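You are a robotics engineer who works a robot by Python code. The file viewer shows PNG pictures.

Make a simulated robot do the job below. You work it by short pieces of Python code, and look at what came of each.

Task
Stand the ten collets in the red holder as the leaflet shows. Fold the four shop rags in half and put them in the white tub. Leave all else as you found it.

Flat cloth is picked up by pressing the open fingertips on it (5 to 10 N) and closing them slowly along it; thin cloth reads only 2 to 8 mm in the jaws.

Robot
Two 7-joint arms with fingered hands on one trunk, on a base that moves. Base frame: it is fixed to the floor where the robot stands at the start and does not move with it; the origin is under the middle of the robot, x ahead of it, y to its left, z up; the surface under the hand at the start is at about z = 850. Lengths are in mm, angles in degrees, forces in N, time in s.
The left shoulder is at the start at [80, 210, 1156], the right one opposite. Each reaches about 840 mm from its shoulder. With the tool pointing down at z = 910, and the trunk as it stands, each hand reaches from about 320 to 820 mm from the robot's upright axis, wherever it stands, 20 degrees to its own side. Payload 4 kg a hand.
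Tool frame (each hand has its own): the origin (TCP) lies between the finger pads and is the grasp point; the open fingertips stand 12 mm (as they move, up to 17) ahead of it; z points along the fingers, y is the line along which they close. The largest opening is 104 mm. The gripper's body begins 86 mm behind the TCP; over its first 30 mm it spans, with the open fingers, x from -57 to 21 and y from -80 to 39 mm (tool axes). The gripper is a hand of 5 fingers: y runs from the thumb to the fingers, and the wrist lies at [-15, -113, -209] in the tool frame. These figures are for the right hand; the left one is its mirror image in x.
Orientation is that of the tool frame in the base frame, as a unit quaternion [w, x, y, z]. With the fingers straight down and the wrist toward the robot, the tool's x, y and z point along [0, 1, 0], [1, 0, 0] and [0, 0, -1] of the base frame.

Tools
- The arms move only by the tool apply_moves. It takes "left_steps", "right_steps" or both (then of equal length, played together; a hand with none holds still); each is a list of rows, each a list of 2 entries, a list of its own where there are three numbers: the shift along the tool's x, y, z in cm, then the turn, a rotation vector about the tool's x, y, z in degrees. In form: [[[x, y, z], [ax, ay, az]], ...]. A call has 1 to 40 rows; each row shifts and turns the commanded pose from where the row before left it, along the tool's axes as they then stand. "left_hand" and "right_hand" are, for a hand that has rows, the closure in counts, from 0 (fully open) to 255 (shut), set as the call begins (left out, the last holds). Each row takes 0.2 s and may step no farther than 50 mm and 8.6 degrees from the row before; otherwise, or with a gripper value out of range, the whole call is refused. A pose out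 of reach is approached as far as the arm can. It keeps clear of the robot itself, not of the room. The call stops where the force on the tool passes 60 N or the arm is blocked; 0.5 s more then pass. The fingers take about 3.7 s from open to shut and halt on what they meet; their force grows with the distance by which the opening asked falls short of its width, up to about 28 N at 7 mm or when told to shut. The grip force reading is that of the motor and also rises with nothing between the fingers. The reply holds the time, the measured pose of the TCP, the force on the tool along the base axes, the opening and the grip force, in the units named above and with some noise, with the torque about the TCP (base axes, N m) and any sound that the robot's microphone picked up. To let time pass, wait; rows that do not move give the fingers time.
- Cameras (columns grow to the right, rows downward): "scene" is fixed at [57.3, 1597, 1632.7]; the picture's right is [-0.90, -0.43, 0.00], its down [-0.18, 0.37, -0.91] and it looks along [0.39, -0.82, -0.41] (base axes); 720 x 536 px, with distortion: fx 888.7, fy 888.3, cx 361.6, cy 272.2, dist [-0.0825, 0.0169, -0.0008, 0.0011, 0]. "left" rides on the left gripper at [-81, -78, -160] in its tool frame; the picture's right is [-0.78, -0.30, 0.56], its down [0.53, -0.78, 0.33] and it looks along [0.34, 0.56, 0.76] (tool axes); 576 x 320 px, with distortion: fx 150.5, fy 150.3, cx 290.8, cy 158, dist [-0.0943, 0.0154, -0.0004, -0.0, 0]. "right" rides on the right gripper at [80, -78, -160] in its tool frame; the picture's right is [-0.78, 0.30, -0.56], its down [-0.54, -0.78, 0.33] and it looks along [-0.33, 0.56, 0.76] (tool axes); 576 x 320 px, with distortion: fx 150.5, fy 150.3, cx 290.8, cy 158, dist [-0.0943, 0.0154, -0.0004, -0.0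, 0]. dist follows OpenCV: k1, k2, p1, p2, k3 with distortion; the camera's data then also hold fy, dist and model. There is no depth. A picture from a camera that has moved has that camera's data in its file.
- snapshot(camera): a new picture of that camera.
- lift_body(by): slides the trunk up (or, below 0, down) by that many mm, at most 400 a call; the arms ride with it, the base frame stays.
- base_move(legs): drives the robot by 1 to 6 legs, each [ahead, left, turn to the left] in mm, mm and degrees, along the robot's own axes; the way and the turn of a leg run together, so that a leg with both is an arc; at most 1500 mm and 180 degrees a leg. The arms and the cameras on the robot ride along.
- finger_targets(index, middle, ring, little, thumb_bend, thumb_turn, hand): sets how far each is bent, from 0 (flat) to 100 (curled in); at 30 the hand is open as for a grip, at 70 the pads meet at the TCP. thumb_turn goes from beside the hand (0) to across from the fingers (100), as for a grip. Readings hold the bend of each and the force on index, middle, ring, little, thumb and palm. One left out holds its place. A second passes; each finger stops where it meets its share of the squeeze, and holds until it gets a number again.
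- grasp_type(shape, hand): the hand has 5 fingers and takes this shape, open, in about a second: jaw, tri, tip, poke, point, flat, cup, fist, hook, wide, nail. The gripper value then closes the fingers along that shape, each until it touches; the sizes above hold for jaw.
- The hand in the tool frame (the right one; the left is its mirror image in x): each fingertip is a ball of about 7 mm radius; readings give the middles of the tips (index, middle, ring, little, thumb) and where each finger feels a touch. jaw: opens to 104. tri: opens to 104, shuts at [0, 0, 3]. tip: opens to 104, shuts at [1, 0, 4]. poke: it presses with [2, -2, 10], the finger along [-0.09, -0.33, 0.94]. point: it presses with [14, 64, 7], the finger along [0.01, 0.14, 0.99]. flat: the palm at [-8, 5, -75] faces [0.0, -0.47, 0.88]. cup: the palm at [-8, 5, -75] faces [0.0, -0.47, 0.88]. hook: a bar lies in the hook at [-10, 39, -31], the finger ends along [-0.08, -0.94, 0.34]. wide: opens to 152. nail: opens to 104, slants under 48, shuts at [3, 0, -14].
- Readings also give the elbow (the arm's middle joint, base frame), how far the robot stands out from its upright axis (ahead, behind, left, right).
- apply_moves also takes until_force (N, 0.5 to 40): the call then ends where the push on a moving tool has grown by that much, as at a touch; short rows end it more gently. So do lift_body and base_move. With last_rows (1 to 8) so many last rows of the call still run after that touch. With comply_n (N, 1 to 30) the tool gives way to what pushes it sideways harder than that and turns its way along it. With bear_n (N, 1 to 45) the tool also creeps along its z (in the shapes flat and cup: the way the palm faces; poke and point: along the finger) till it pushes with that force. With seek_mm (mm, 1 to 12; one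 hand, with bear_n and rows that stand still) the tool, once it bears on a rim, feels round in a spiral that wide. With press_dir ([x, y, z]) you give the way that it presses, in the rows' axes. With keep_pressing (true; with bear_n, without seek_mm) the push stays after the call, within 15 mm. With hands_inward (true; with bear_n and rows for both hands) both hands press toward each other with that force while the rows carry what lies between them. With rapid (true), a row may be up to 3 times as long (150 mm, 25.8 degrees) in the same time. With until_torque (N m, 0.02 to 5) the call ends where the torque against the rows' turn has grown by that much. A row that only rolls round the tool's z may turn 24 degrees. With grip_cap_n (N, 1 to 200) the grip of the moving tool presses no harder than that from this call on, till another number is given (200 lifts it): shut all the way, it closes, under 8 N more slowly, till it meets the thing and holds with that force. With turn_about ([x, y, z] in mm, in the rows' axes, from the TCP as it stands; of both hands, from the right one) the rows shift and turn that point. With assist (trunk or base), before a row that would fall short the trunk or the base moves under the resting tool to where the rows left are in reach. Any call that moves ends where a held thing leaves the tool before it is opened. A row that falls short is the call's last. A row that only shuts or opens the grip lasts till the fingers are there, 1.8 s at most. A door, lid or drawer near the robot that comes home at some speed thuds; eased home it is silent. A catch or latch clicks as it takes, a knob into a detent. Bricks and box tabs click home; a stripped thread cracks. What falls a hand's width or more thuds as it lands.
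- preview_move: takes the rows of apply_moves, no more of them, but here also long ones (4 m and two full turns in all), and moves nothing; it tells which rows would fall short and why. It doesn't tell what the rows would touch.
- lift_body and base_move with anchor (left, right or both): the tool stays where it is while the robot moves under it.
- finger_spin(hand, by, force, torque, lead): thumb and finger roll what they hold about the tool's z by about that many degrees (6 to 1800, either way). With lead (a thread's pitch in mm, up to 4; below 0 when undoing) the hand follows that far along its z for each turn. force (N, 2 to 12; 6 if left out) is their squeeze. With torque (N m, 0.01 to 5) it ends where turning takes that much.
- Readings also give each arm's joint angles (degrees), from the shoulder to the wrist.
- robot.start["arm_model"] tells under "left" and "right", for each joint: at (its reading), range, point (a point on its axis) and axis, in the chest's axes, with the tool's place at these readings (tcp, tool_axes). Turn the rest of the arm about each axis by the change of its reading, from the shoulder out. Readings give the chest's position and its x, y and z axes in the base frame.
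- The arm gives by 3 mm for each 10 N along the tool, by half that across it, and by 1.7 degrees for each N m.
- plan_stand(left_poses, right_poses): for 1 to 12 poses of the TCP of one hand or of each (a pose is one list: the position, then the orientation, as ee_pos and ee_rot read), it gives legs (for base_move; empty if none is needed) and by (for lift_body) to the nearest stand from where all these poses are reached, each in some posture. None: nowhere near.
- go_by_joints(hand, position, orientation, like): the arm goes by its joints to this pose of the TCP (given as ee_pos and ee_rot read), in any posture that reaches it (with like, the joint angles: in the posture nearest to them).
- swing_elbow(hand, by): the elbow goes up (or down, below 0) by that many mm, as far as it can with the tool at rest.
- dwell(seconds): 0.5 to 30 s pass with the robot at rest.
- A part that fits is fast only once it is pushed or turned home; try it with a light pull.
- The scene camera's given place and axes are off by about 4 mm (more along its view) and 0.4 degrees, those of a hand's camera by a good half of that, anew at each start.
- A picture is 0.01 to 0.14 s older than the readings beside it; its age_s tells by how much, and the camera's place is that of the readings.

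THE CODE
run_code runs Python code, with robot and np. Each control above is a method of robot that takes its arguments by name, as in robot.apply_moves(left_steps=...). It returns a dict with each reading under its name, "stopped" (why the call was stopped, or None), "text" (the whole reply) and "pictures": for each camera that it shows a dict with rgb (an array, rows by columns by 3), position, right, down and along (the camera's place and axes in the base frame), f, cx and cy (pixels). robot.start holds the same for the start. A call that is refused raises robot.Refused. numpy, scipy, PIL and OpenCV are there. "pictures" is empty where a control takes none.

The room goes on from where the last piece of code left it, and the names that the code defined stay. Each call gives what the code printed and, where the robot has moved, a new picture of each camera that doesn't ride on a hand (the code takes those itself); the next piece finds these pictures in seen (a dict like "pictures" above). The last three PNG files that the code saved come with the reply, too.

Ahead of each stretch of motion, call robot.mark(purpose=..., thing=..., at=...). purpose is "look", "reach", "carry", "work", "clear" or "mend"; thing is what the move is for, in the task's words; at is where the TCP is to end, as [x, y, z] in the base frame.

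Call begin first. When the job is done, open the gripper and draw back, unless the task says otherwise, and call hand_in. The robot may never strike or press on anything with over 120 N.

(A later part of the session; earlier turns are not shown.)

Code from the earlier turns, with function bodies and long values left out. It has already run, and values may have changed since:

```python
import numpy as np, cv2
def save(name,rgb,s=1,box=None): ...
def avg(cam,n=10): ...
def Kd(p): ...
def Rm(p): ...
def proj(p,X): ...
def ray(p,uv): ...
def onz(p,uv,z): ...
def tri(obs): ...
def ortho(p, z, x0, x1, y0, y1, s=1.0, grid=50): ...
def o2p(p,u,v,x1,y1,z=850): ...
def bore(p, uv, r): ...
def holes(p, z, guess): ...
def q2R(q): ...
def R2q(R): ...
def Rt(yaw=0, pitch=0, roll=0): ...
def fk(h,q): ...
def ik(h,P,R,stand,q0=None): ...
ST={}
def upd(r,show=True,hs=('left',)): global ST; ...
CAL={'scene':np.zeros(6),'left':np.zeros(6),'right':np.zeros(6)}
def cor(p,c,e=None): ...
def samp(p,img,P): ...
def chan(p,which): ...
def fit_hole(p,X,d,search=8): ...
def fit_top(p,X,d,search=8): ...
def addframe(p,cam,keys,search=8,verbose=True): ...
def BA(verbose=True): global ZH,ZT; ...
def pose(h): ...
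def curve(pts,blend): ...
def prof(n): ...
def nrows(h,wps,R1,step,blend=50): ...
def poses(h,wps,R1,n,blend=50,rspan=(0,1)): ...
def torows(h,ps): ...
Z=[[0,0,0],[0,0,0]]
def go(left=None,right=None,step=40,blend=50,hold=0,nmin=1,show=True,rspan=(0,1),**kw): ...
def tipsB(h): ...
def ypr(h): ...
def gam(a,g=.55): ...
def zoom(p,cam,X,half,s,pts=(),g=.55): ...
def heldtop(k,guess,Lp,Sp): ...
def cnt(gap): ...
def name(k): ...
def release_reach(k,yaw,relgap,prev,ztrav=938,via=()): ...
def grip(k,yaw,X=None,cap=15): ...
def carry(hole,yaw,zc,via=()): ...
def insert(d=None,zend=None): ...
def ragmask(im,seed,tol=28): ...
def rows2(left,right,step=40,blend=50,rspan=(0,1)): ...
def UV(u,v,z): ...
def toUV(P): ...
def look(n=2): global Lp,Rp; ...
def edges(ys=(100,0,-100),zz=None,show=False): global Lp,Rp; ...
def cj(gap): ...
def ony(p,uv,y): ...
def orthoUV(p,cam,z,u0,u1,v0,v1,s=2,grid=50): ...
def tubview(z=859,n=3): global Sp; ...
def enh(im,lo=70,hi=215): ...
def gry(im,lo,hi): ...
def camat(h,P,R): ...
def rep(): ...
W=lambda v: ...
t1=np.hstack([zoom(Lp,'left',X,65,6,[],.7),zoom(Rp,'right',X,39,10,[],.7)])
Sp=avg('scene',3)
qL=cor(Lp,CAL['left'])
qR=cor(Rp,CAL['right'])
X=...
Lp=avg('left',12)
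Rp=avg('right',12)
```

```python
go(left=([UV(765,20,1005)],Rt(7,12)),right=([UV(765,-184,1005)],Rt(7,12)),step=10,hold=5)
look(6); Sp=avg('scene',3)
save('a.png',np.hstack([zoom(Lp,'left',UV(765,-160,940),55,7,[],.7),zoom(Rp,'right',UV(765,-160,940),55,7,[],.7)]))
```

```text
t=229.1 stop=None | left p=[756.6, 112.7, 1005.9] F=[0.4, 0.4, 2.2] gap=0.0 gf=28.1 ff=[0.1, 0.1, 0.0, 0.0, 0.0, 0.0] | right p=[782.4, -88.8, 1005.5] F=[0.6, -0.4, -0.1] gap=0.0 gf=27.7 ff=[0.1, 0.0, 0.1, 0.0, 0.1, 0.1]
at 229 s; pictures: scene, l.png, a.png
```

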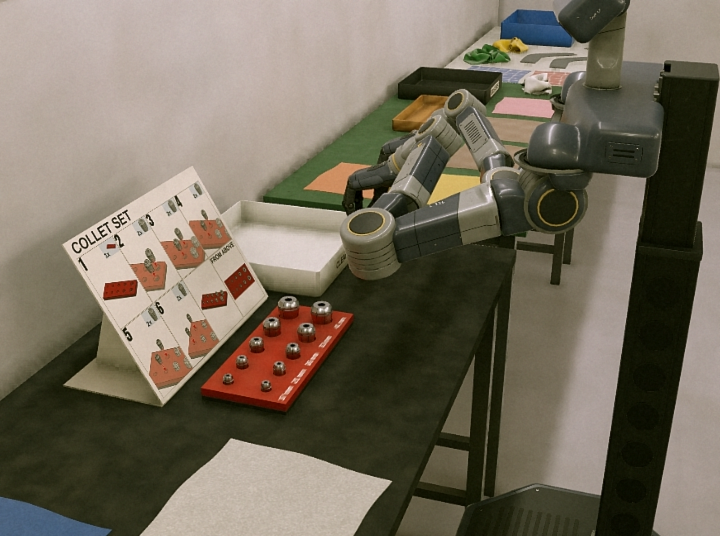

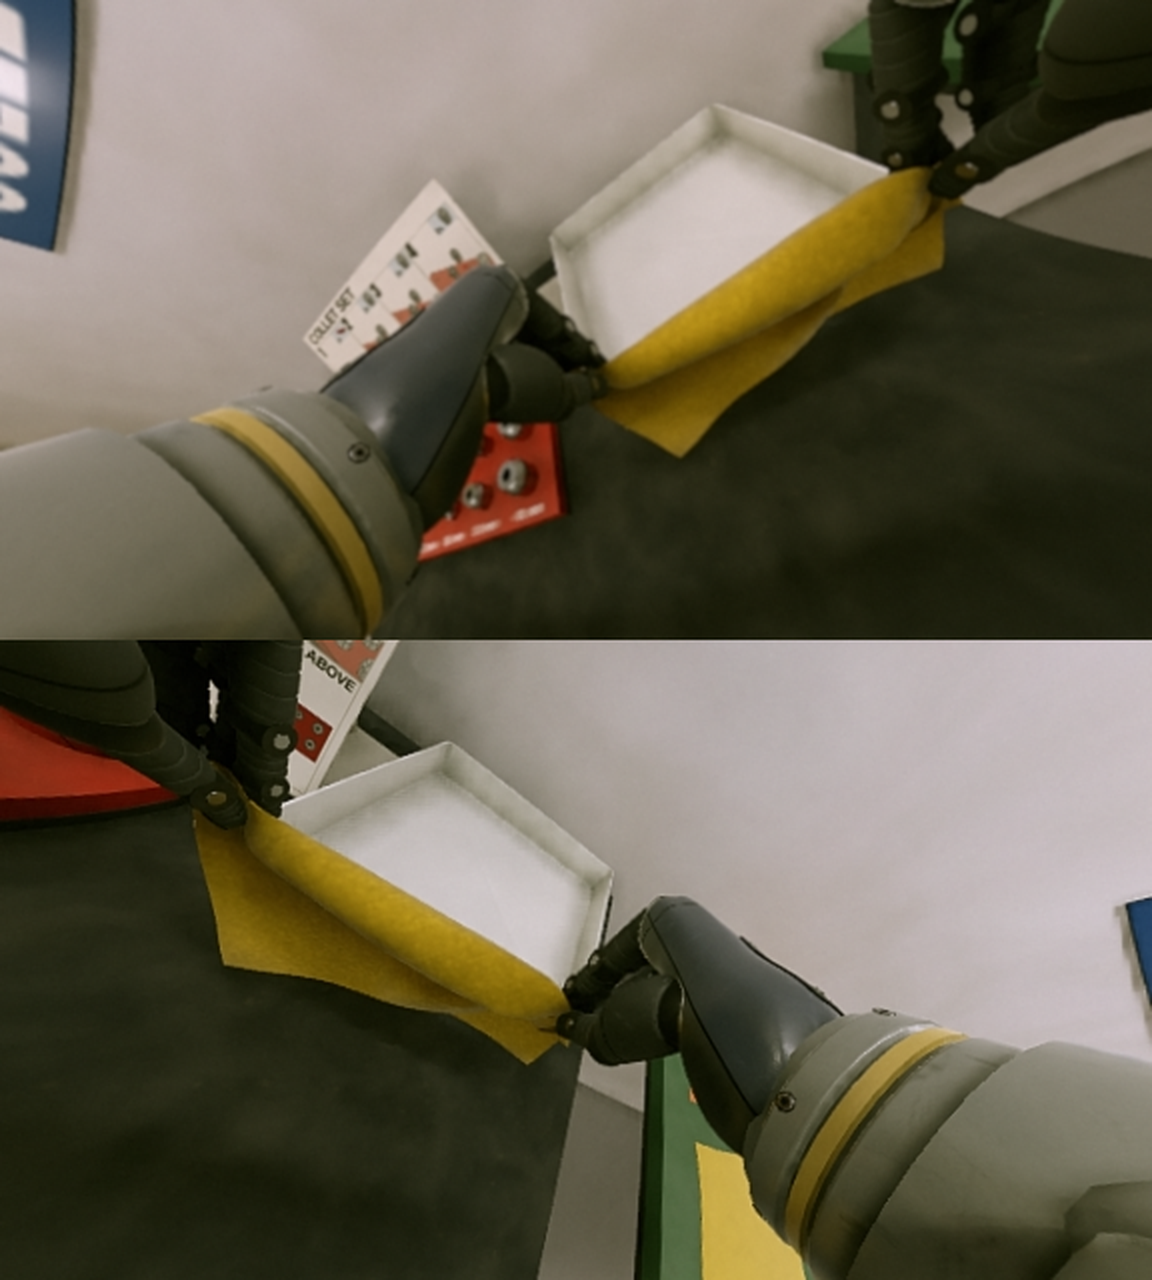

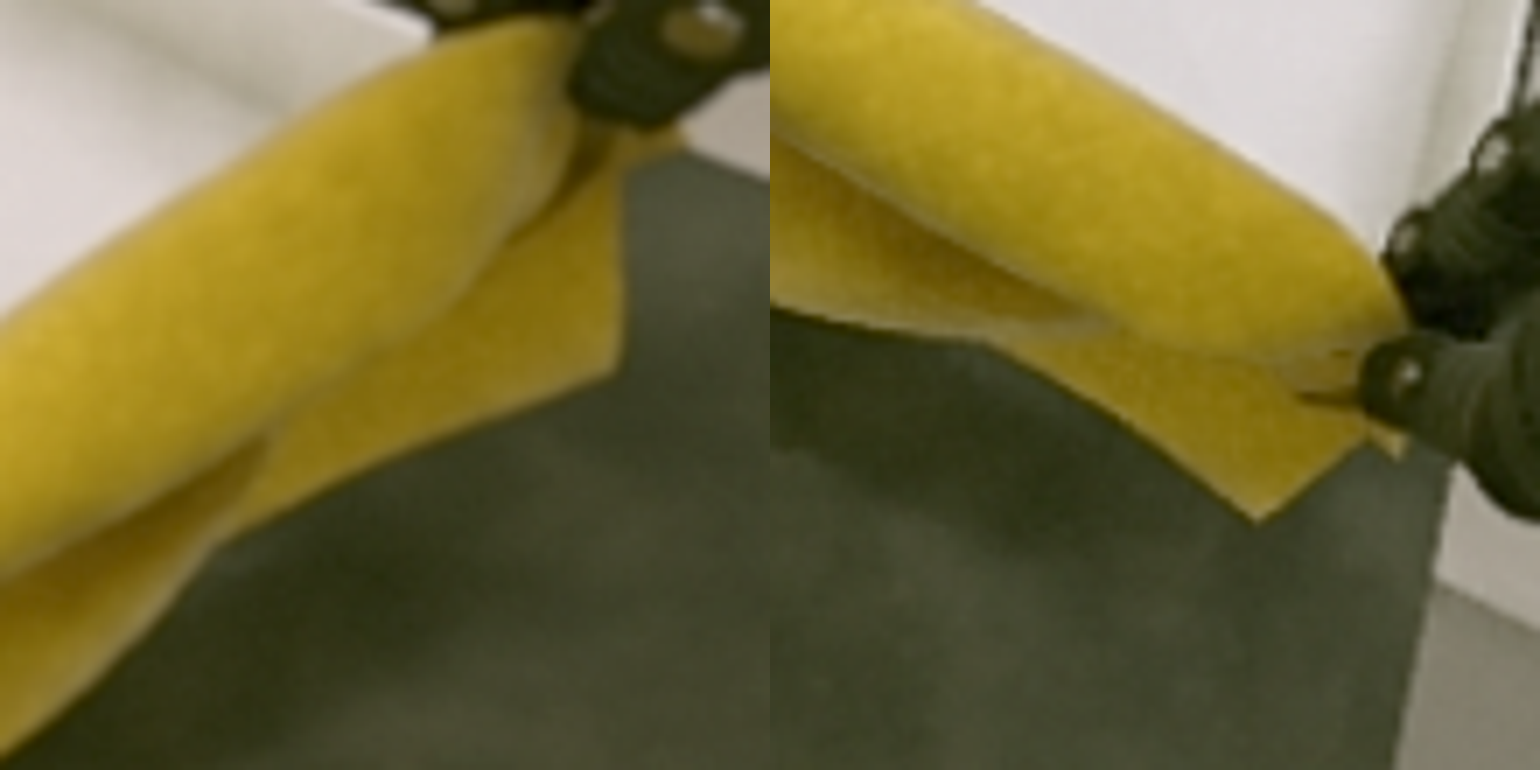

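```python
robot.mark(purpose='mend',thing='yellow shop rag',at=UV(750,20,890).tolist())
upd(robot.base_move(legs=[[-150,0,0]],anchor='both'),hs=('left','right')); print(toUV(ST['chest position']))
go(left=([UV(790,20,990),UV(792,20,968),UV(755,20,948)],Rt(7,-12)),right=([UV(790,-184,975),UV(792,-184,950),UV(752,-184,928)],Rt(7,-12)),step=10,blend=12,rspan=(0,.6))
def benchview(z=854,n=2,box=(490,850,-270,130),s=2):
    global Sp
    look(n); Sp=avg('scene',3)
    save('a.png',np.hstack([orthoUV(Lp,'left',z,*box,s),orthoUV(Rp,'right',z,*box,s)]))
    save('b.png',zoom(Sp,'scene',UV((box[0]+box[1])/2,(box[2]+box[3])/2,880),90,6,[],.8))
benchview()
```

```text
t=232.8 stop=None | left p=[759.3, 113.7, 1004.9] F=[-0.6, 0.2, 3.0] gap=0.0 gf=28.1 ff=[0.1, 0.1, 0.0, 0.1, 0.1, 0.0] | right p=[784.2, -87.9, 1004.9] F=[0.0, 0.8, 0.9] gap=0.0 gf=27.8 ff=[0.0, 0.0, 0.0, 0.0, 0.0, 0.0]
[ 153.04169383   -9.01831187 1156.2       ]
t=235.8 stop=None | left p=[746.9, 111.3, 948.0] F=[-1.1, 0.6, 3.3] gap=0.0 gf=28.0 ff=[0.1, 0.0, 0.0, 0.0, 0.0, 0.1] | right p=[768.4, -91.0, 927.8] F=[0.1, -0.2, 0.9] gap=0.0 gf=28.2 ff=[0.1, 0.1, 0.0, 0.0, 0.0, 0.0]
at 236 s; pictures: scene, l.png, a.png, b.png
```

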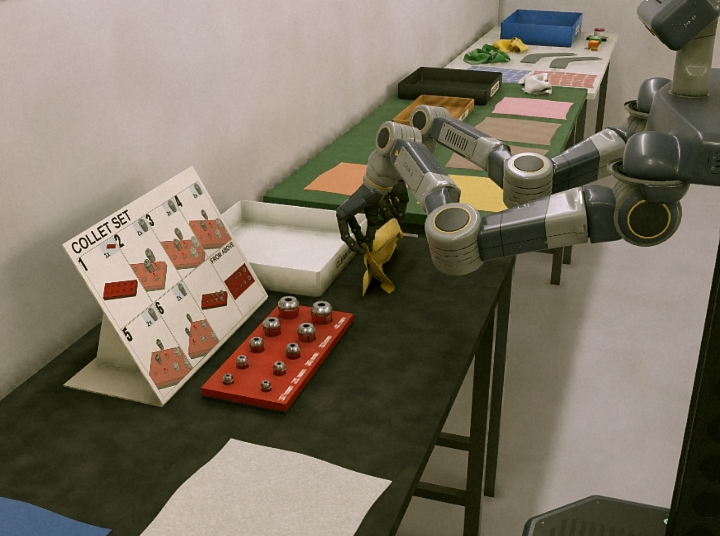

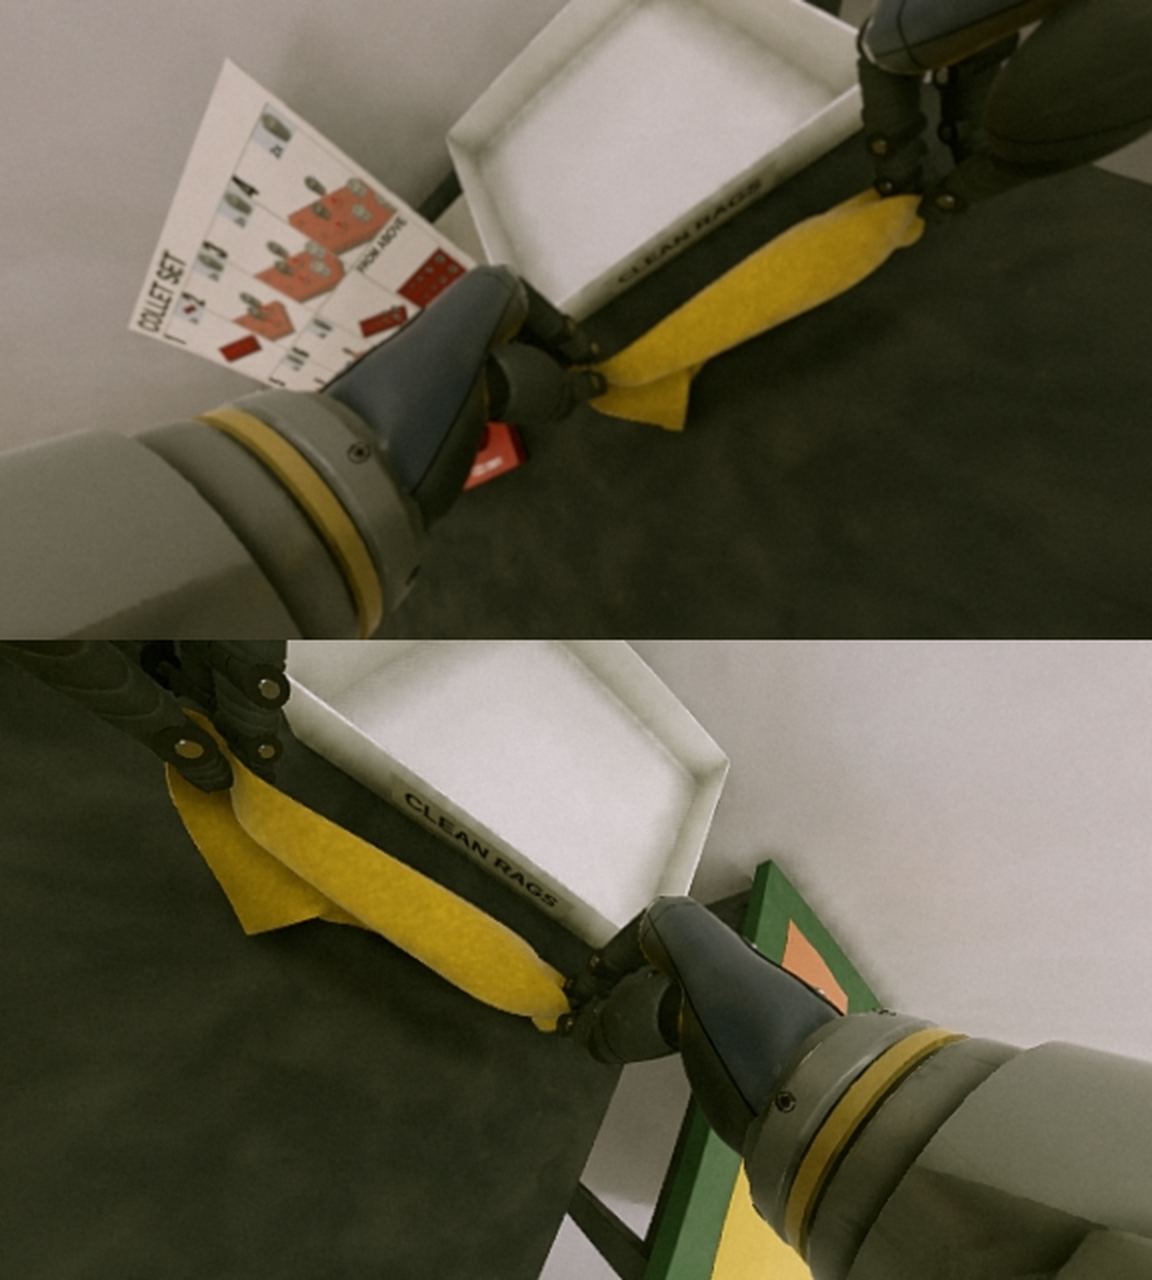

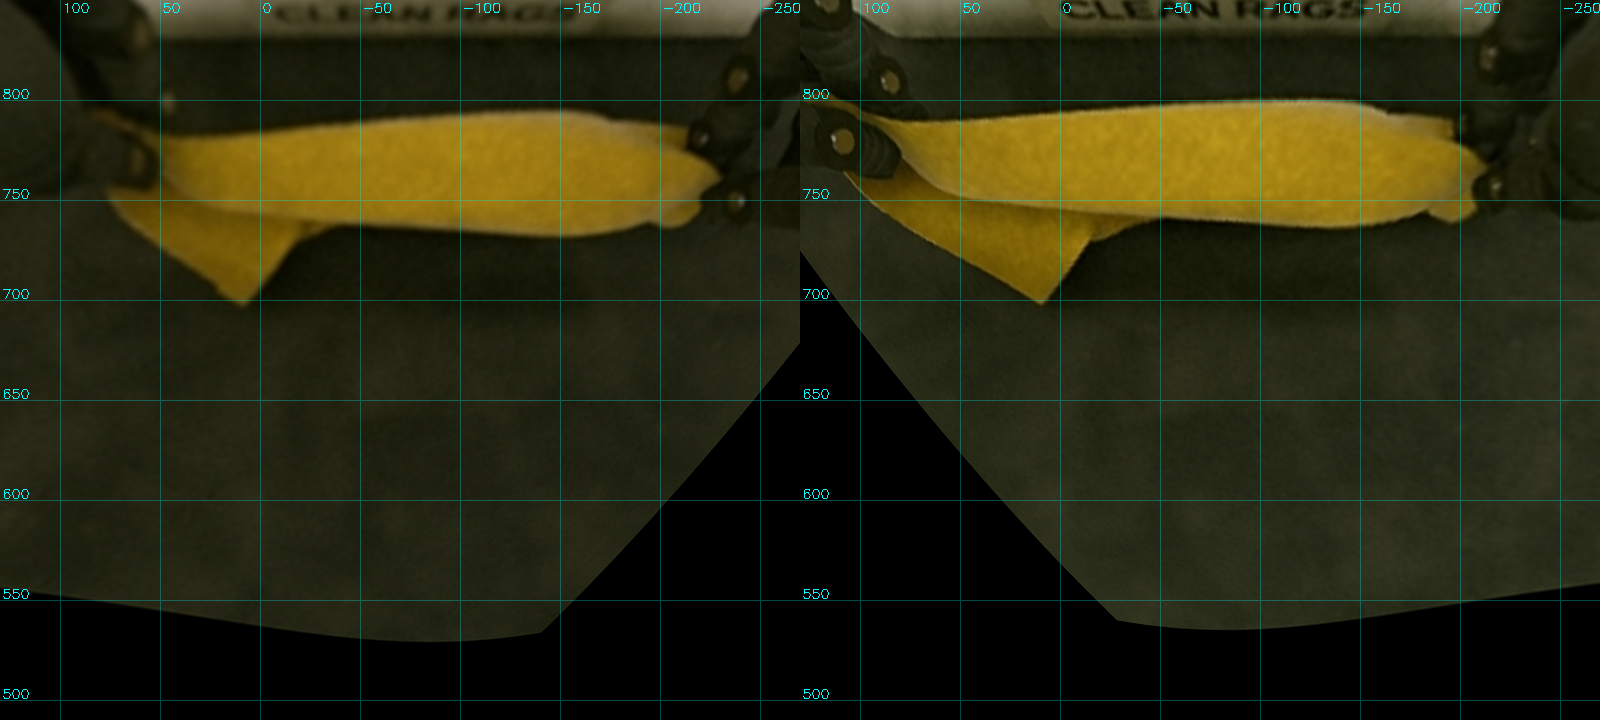

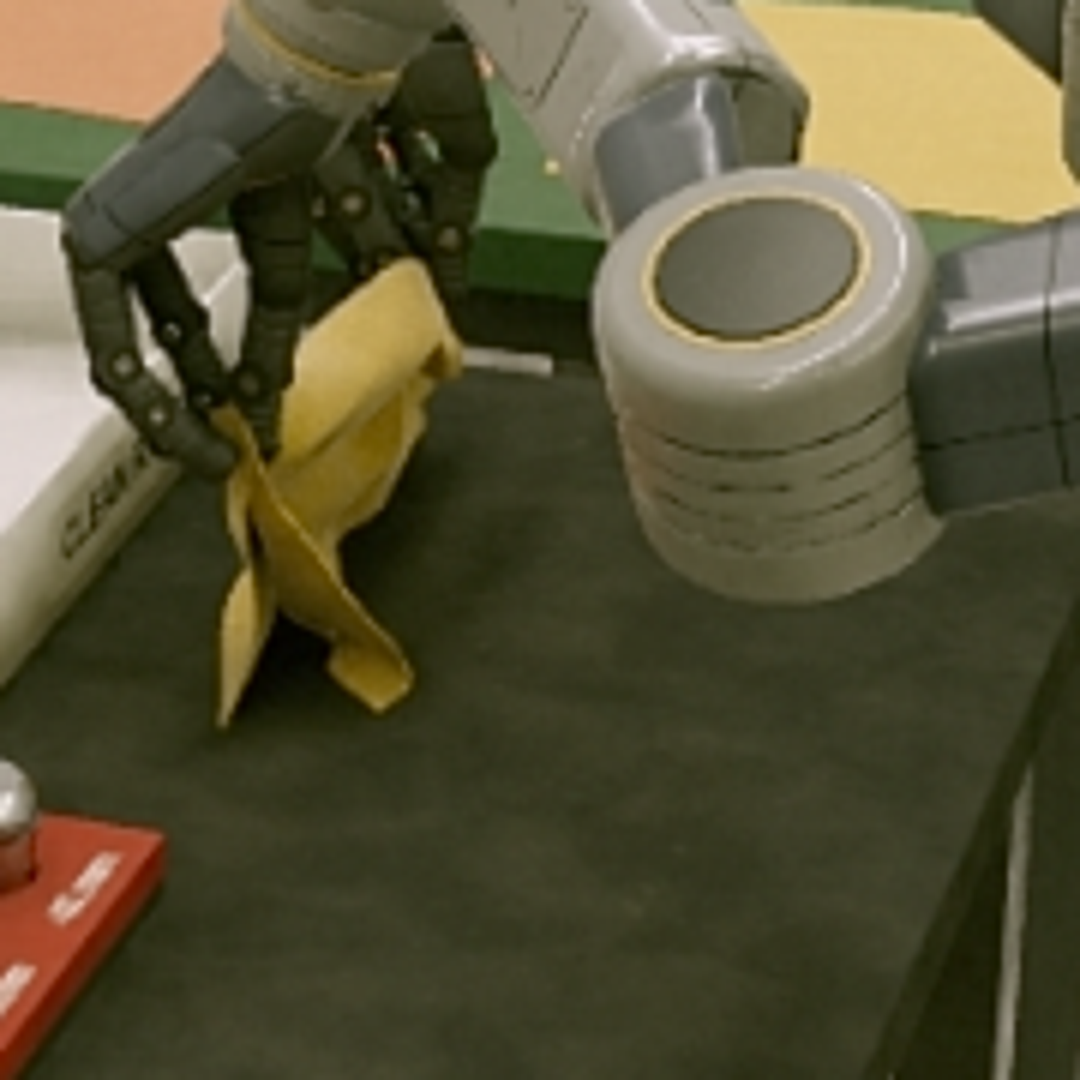

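```python
go(left=([UV(770,20,945),UV(768,20,915),UV(752,20,886)],Rt(7,-4)),right=([UV(752,-184,926),UV(738,-184,908),UV(715,-184,890)],Rt(7,-4)),step=10,blend=10)
upd(robot.apply_moves(left_steps=[Z],right_steps=[Z],left_hand=cj(36),right_hand=cj(36)),hs=('left','right'))
go(left=([UV(750,22,930),UV(690,22,965)],Rt(7,0)),right=([UV(713,-186,930),UV(690,-186,965)],Rt(7,0)),step=20,blend=20)
benchview()
```

```text
t=238.0 stop=None | left p=[743.2, 112.0, 886.6] F=[2.0, 0.1, 2.4] gap=0.0 gf=28.6 ff=[0.0, 0.1, 0.0, 0.0, 0.0, 0.1] | right p=[732.3, -95.5, 890.7] F=[-0.1, 0.5, 0.8] gap=0.0 gf=27.8 ff=[0.0, 0.1, 0.1, 0.0, 0.1, 0.0]
t=239.3 stop=None | left p=[743.3, 111.8, 886.8] F=[2.0, 0.3, 2.2] gap=36.7 gf=0.1 ff=[0.0, 0.0, 0.0, 0.0, 0.0, 0.0] | right p=[732.5, -95.7, 890.7] F=[0.0, 0.2, 0.8] gap=38.2 gf=0.0 ff=[0.1, 0.1, 0.0, 0.0, 0.0, 0.1]
t=241.8 stop=None | left p=[682.1, 106.7, 964.3] F=[0.6, 2.2, 1.9] gap=36.7 gf=0.0 ff=[0.0, 0.0, 0.0, 0.0, 0.1, 0.0] | right p=[707.1, -100.6, 965.2] F=[0.5, 1.3, 0.1] gap=38.2 gf=0.1 ff=[0.1, 0.1, 0.0, 0.0, 0.0, 0.1]
at 242 s; pictures: scene, l.png, a.png, b.png
```

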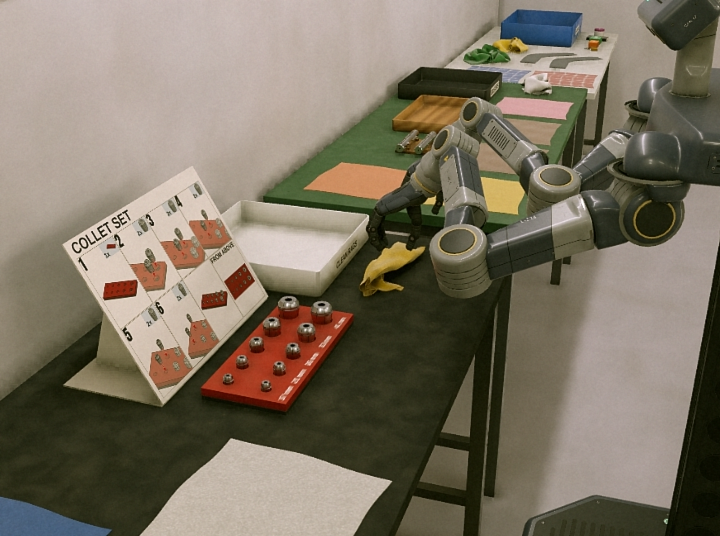

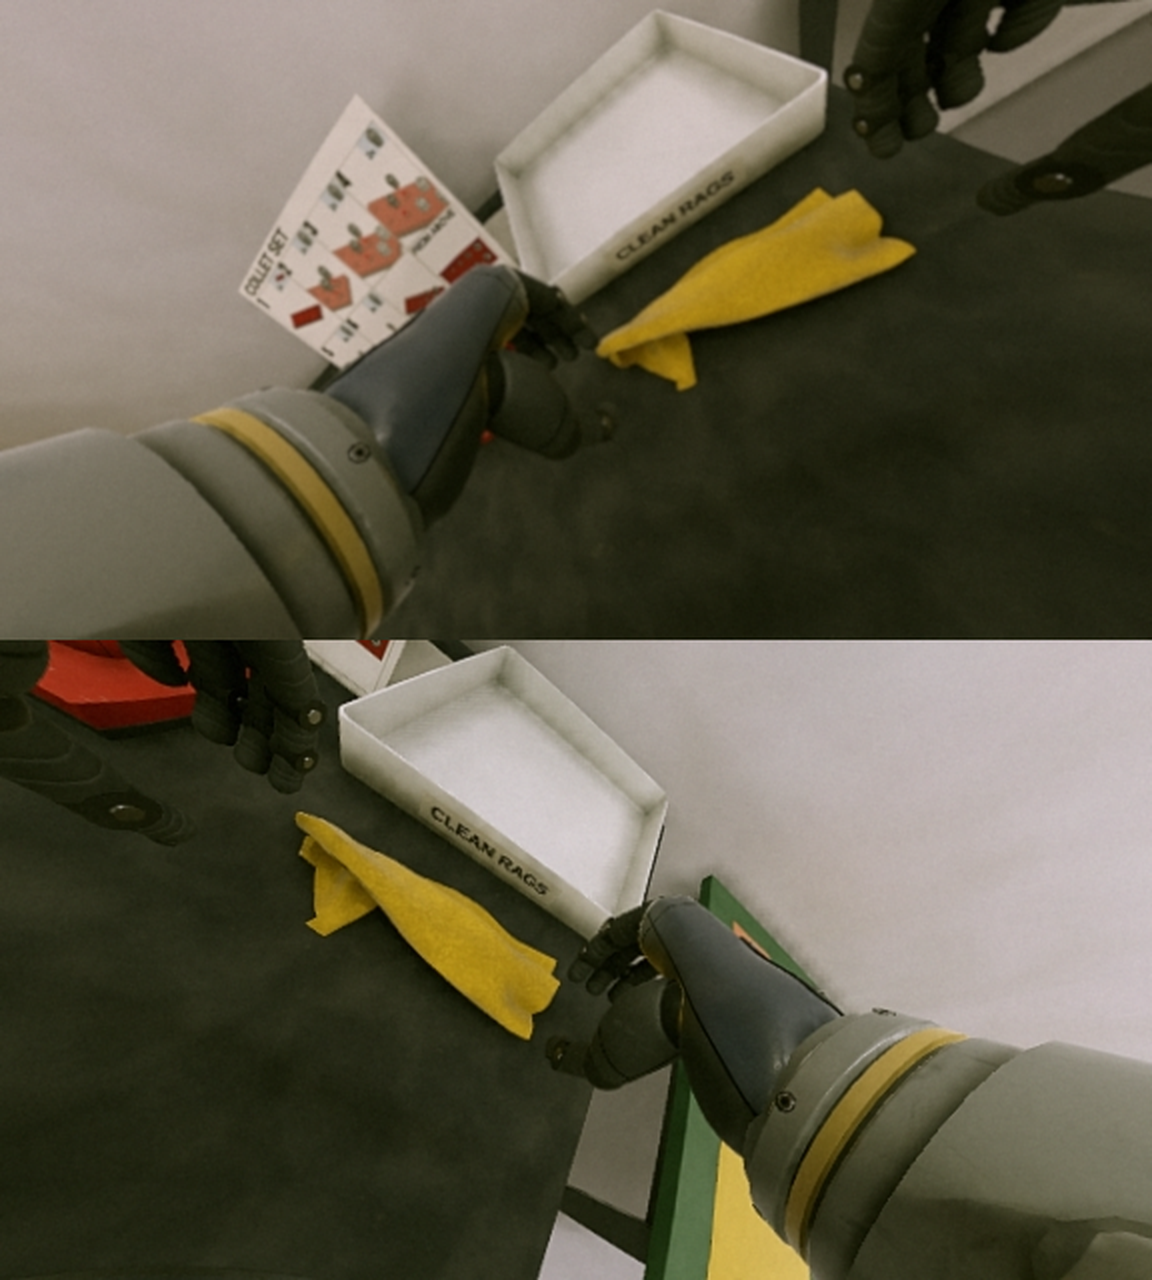

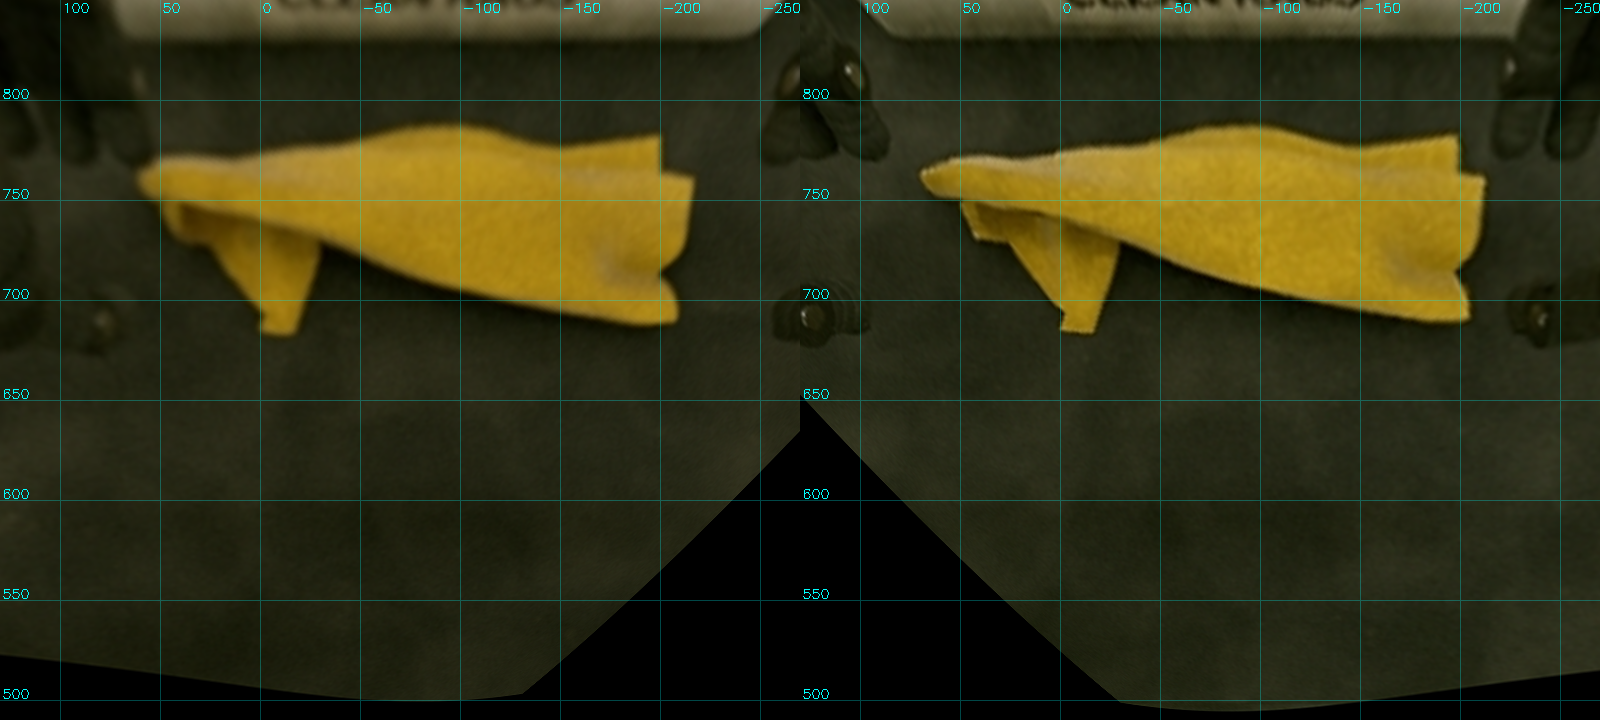

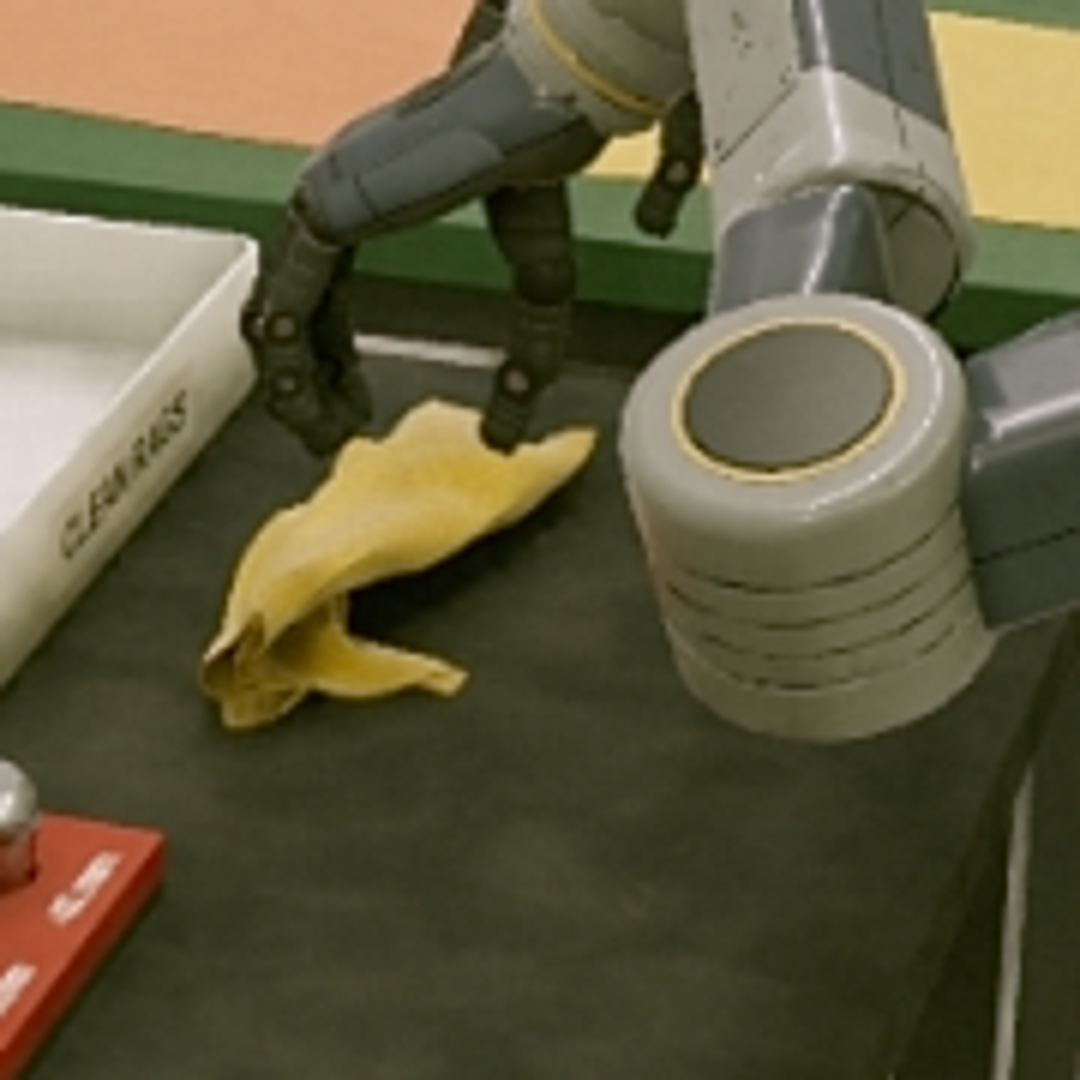

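```python
robot.mark(purpose='mend',thing='yellow shop rag',at=UV(560,35,864).tolist())
go(left=([UV(697,-5,900),UV(697,-6,869)],Rt(7,-2)),right=([UV(770,-183,910),UV(772,-183,869)],Rt(7,-6)),step=14,blend=15,left_hand=cj(4),right_hand=cj(4))
upd(robot.apply_moves(left_steps=[Z]*5,right_steps=[Z]*5,bear_n=6),hs=('left','right')); rep()
pl,Rl=pose('left'); t=toUV(pl)
n=10; rows=torows('left',poses('left',[UV(610,22,t[2])],None,n))
upd(robot.apply_moves(left_steps=rows,right_steps=[Z]*n,bear_n=6),hs=('left','right')); rep()
benchview()
```

```text
t=244.5 stop=None | left p=[692.5, 78.0, 869.5] F=[-2.7, 2.3, 3.1] gap=4.0 gf=0.1 ff=[0.1, 0.0, 0.0, 0.1, 0.0, 0.0] | right p=[789.5, -87.6, 869.3] F=[0.1, -0.4, 0.2] gap=4.0 gf=0.0 ff=[0.1, 0.0, 0.1, 0.0, 0.0, 0.1]
t=246.0 stop=None | left p=[692.5, 78.1, 864.4] F=[-1.5, 0.1, 1.7] gap=4.0 gf=0.0 ff=[0.0, 0.1, 0.1, 0.0, 0.1, 0.1] | right p=[789.0, -88.3, 863.0] F=[1.5, 1.5, 3.3] gap=4.7 gf=0.0 ff=[0.9, 0.0, 0.1, 0.0, 0.0, 0.0]
left M [0.05, -0.25, 0.13] meanF [-1.6, 1.42, 1.63] [[706.0, -13.0, 860.0], [706.0, 5.0, 860.0], [687.0, -7.0, 861.0]]
right M [-0.21, -0.05, 0.1] meanF [0.65, 1.0, 1.55] [[781.0, -179.0, 857.0], [780.0, -195.0, 859.0], [762.0, -184.0, 860.0]]
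t=248.5 stop=None | left p=[603.3, 97.2, 862.9] F=[3.9, 0.2, 5.5] gap=4.0 gf=0.1 ff=[3.7, 0.1, 0.1, 0.0, 0.1, 0.0] | right p=[789.3, -88.3, 862.8] F=[1.5, 1.5, 6.1] gap=5.0 gf=0.0 ff=[3.3, 0.1, 0.1, 0.1, 0.1, 0.1]
left M [0.01, 0.21, 0.14] meanF [-1.6, 1.42, 1.63] [[621.0, 17.0, 859.0], [620.0, 34.0, 858.0], [601.0, 23.0, 860.0]]
right M [-0.18, -0.15, 0.07] meanF [0.65, 1.0, 1.55] [[781.0, -179.0, 857.0], [780.0, -195.0, 859.0], [762.0, -184.0, 860.0]]
at 248 s; pictures: scene, l.png, a.png, b.png
```

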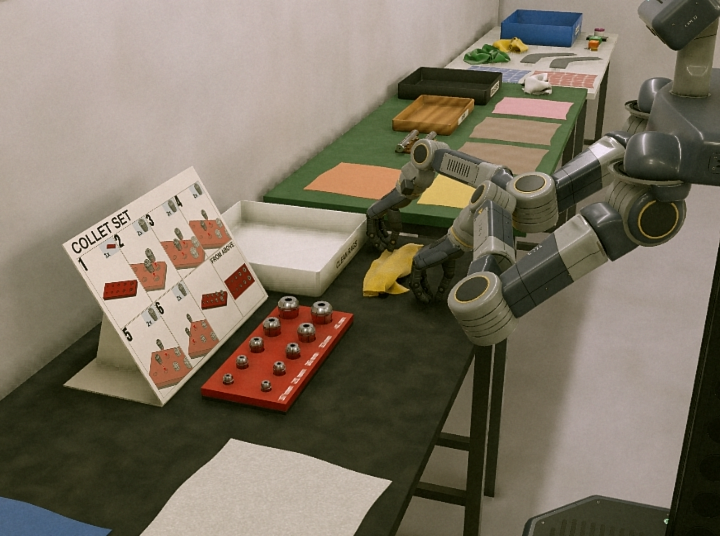

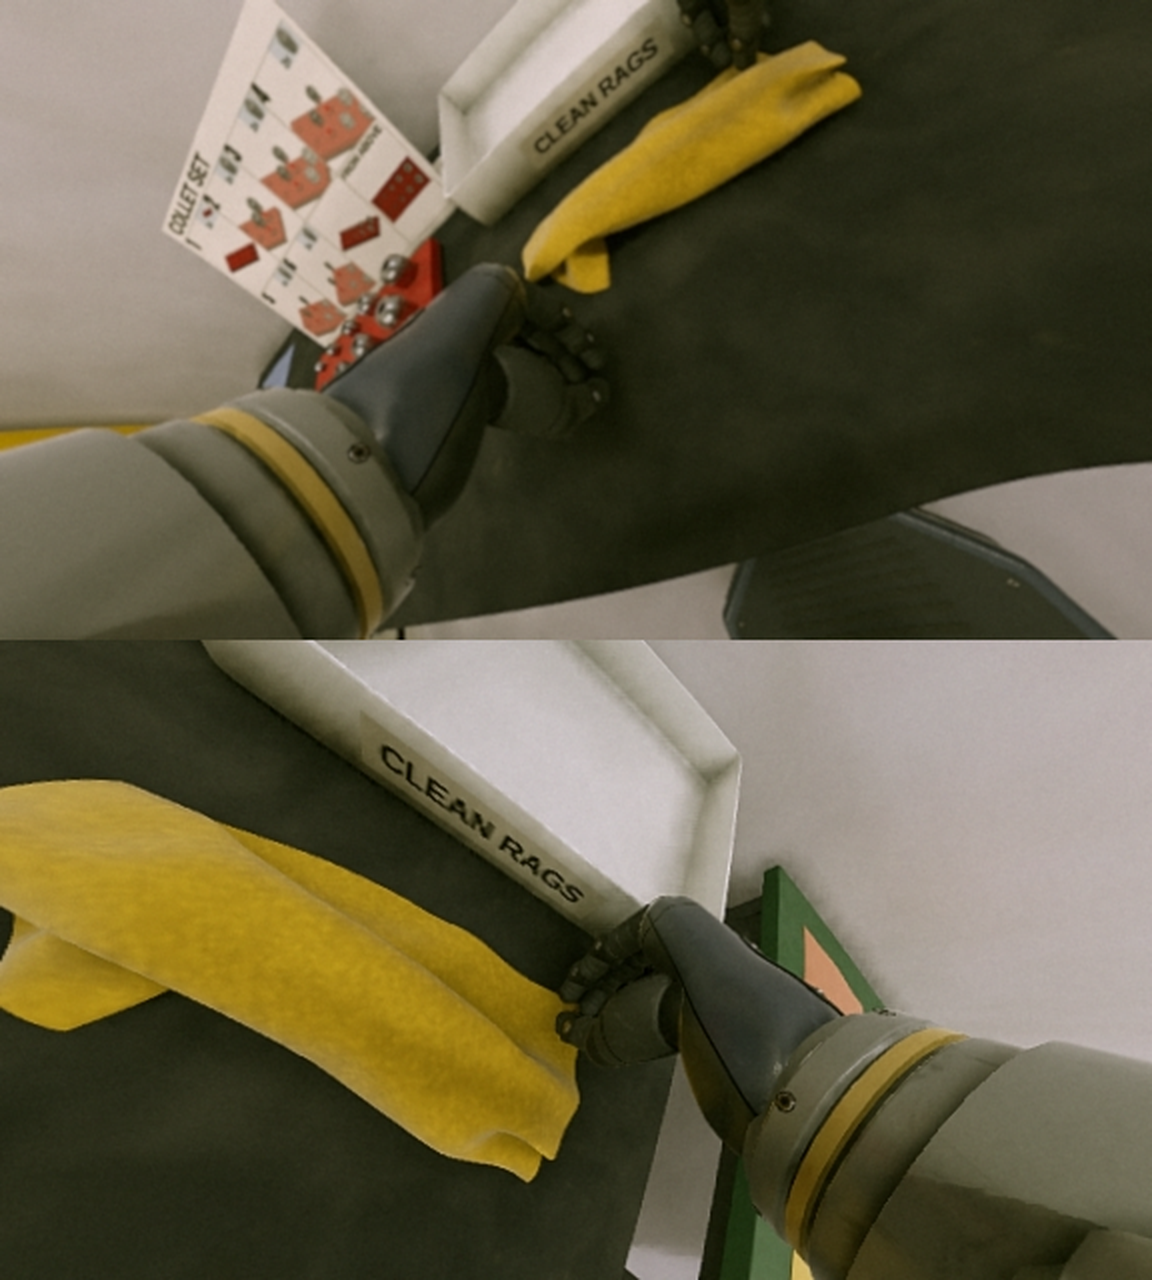

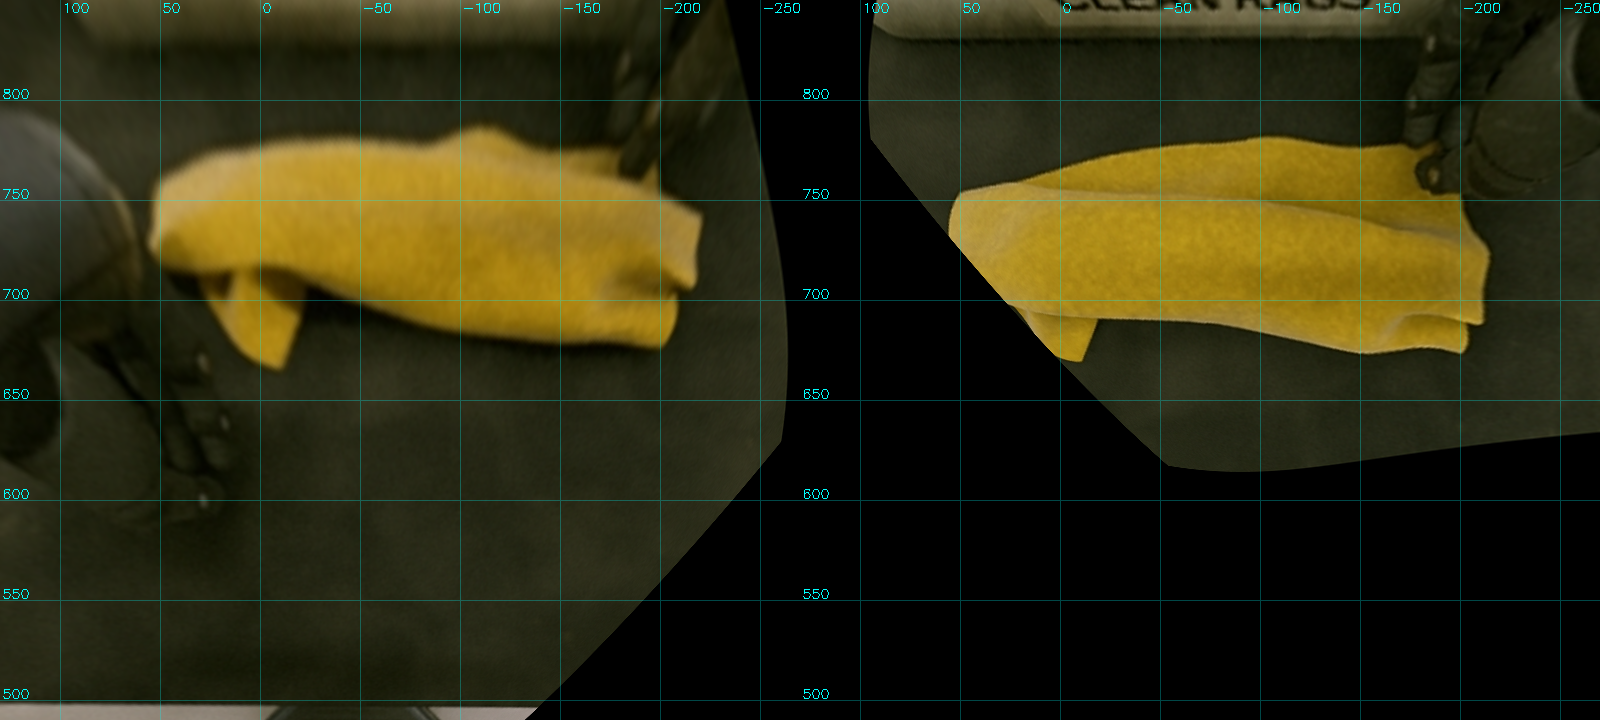

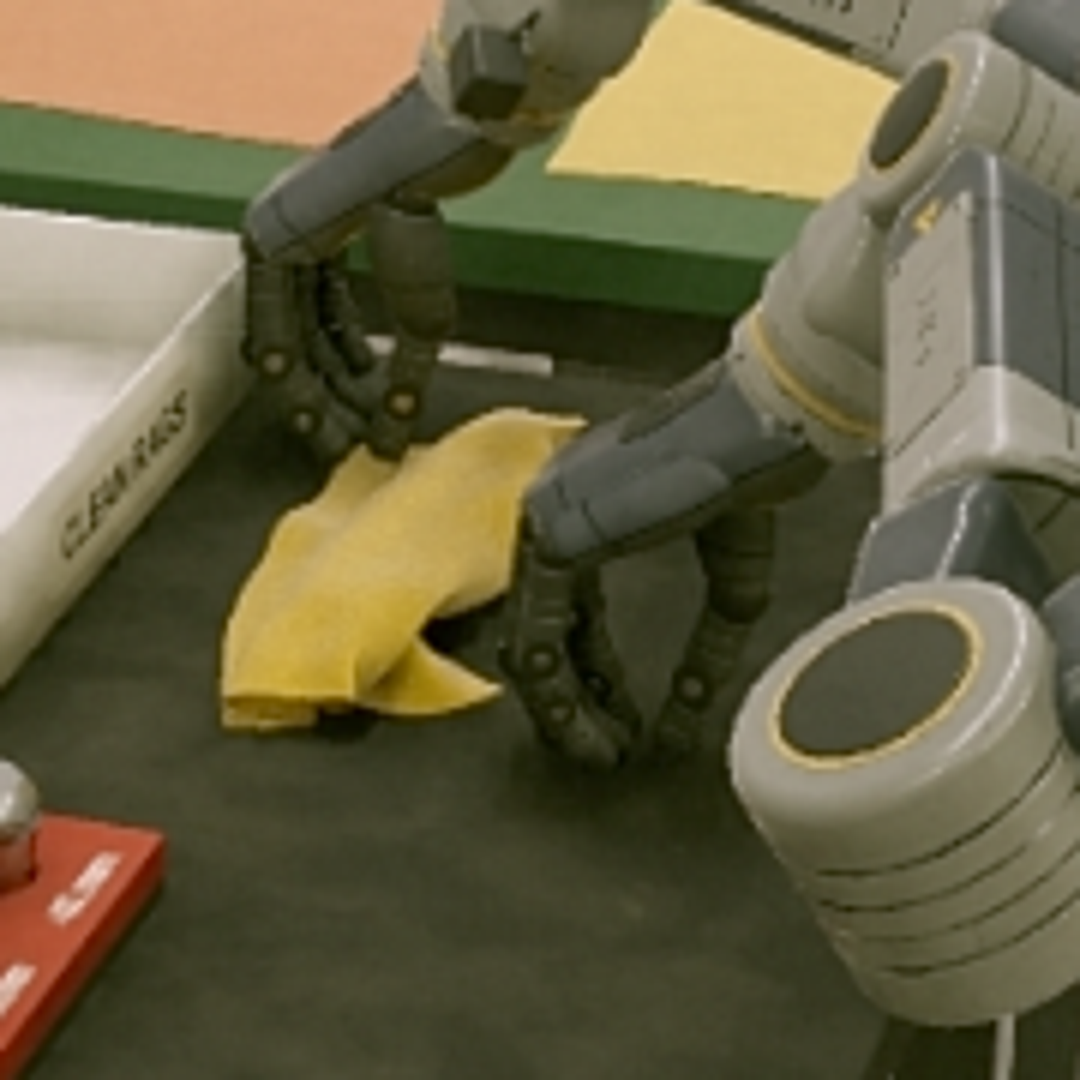

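```python
Lp=avg('left',10); Sp=avg('scene',10)
qL=cor(Lp,CAL['left']); qR=cor(Rp,CAL['right']); qS=cor(Sp,CAL['scene'])
c=proj(qS,UV(670,-70,880))[0]; o=np.array([int(c[0]-90),int(c[1]-90)])
X,res=tri([(qL,np.array([608,287])/2-.5),(qR,np.array([67,389])/2-.5),(qS,np.array([502,690])/6+o-.5)]); print(toUV(X).round(0),res)
X=UV(685,-5,860); gp=[UV(u,v,853) for u in(660,680,700) for v in(-20,0,20)]
save('a.png',np.hstack([zoom(Lp,'left',X,32,12,gp,.6),zoom(Sp,'scene',X,32,12,gp,.7)]))
```

```text
[669.  -9. 851.] [array([-0.1, -0.5]), array([-0.9,  0.2]), array([0.2, 0.3])]
at 248 s; pictures: a.png
```

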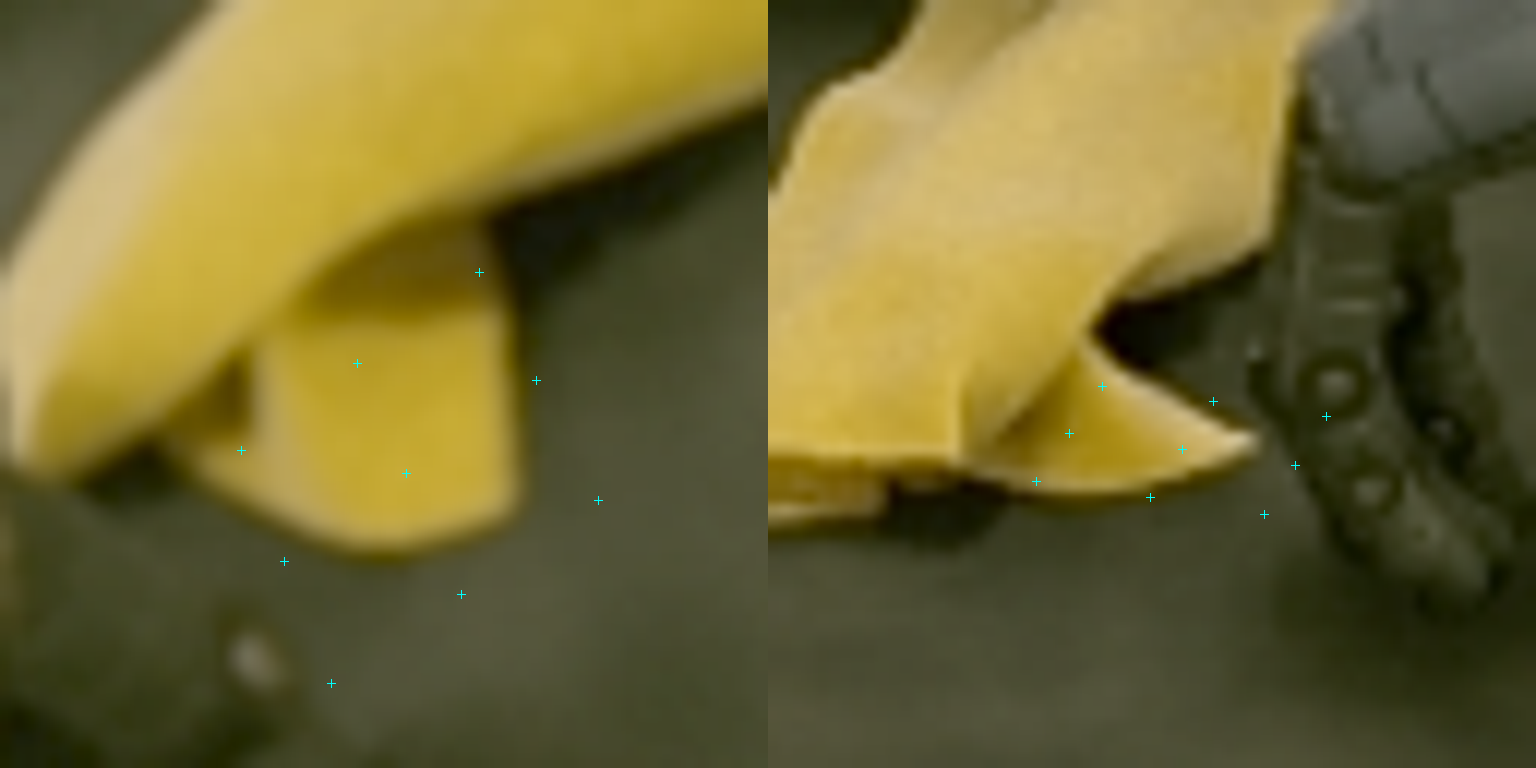

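```python
rep()
benchview(851, 3, box=(560,900,-280,140), s=3)
```

```text
left M [0.01, 0.21, 0.14] meanF [-1.6, 1.42, 1.63] [[621.0, 17.0, 859.0], [620.0, 34.0, 858.0], [601.0, 23.0, 860.0]]
right M [-0.18, -0.15, 0.07] meanF [0.65, 1.0, 1.55] [[781.0, -179.0, 857.0], [780.0, -195.0, 859.0], [762.0, -184.0, 860.0]]
at 248 s; pictures: l.png, b.png
```

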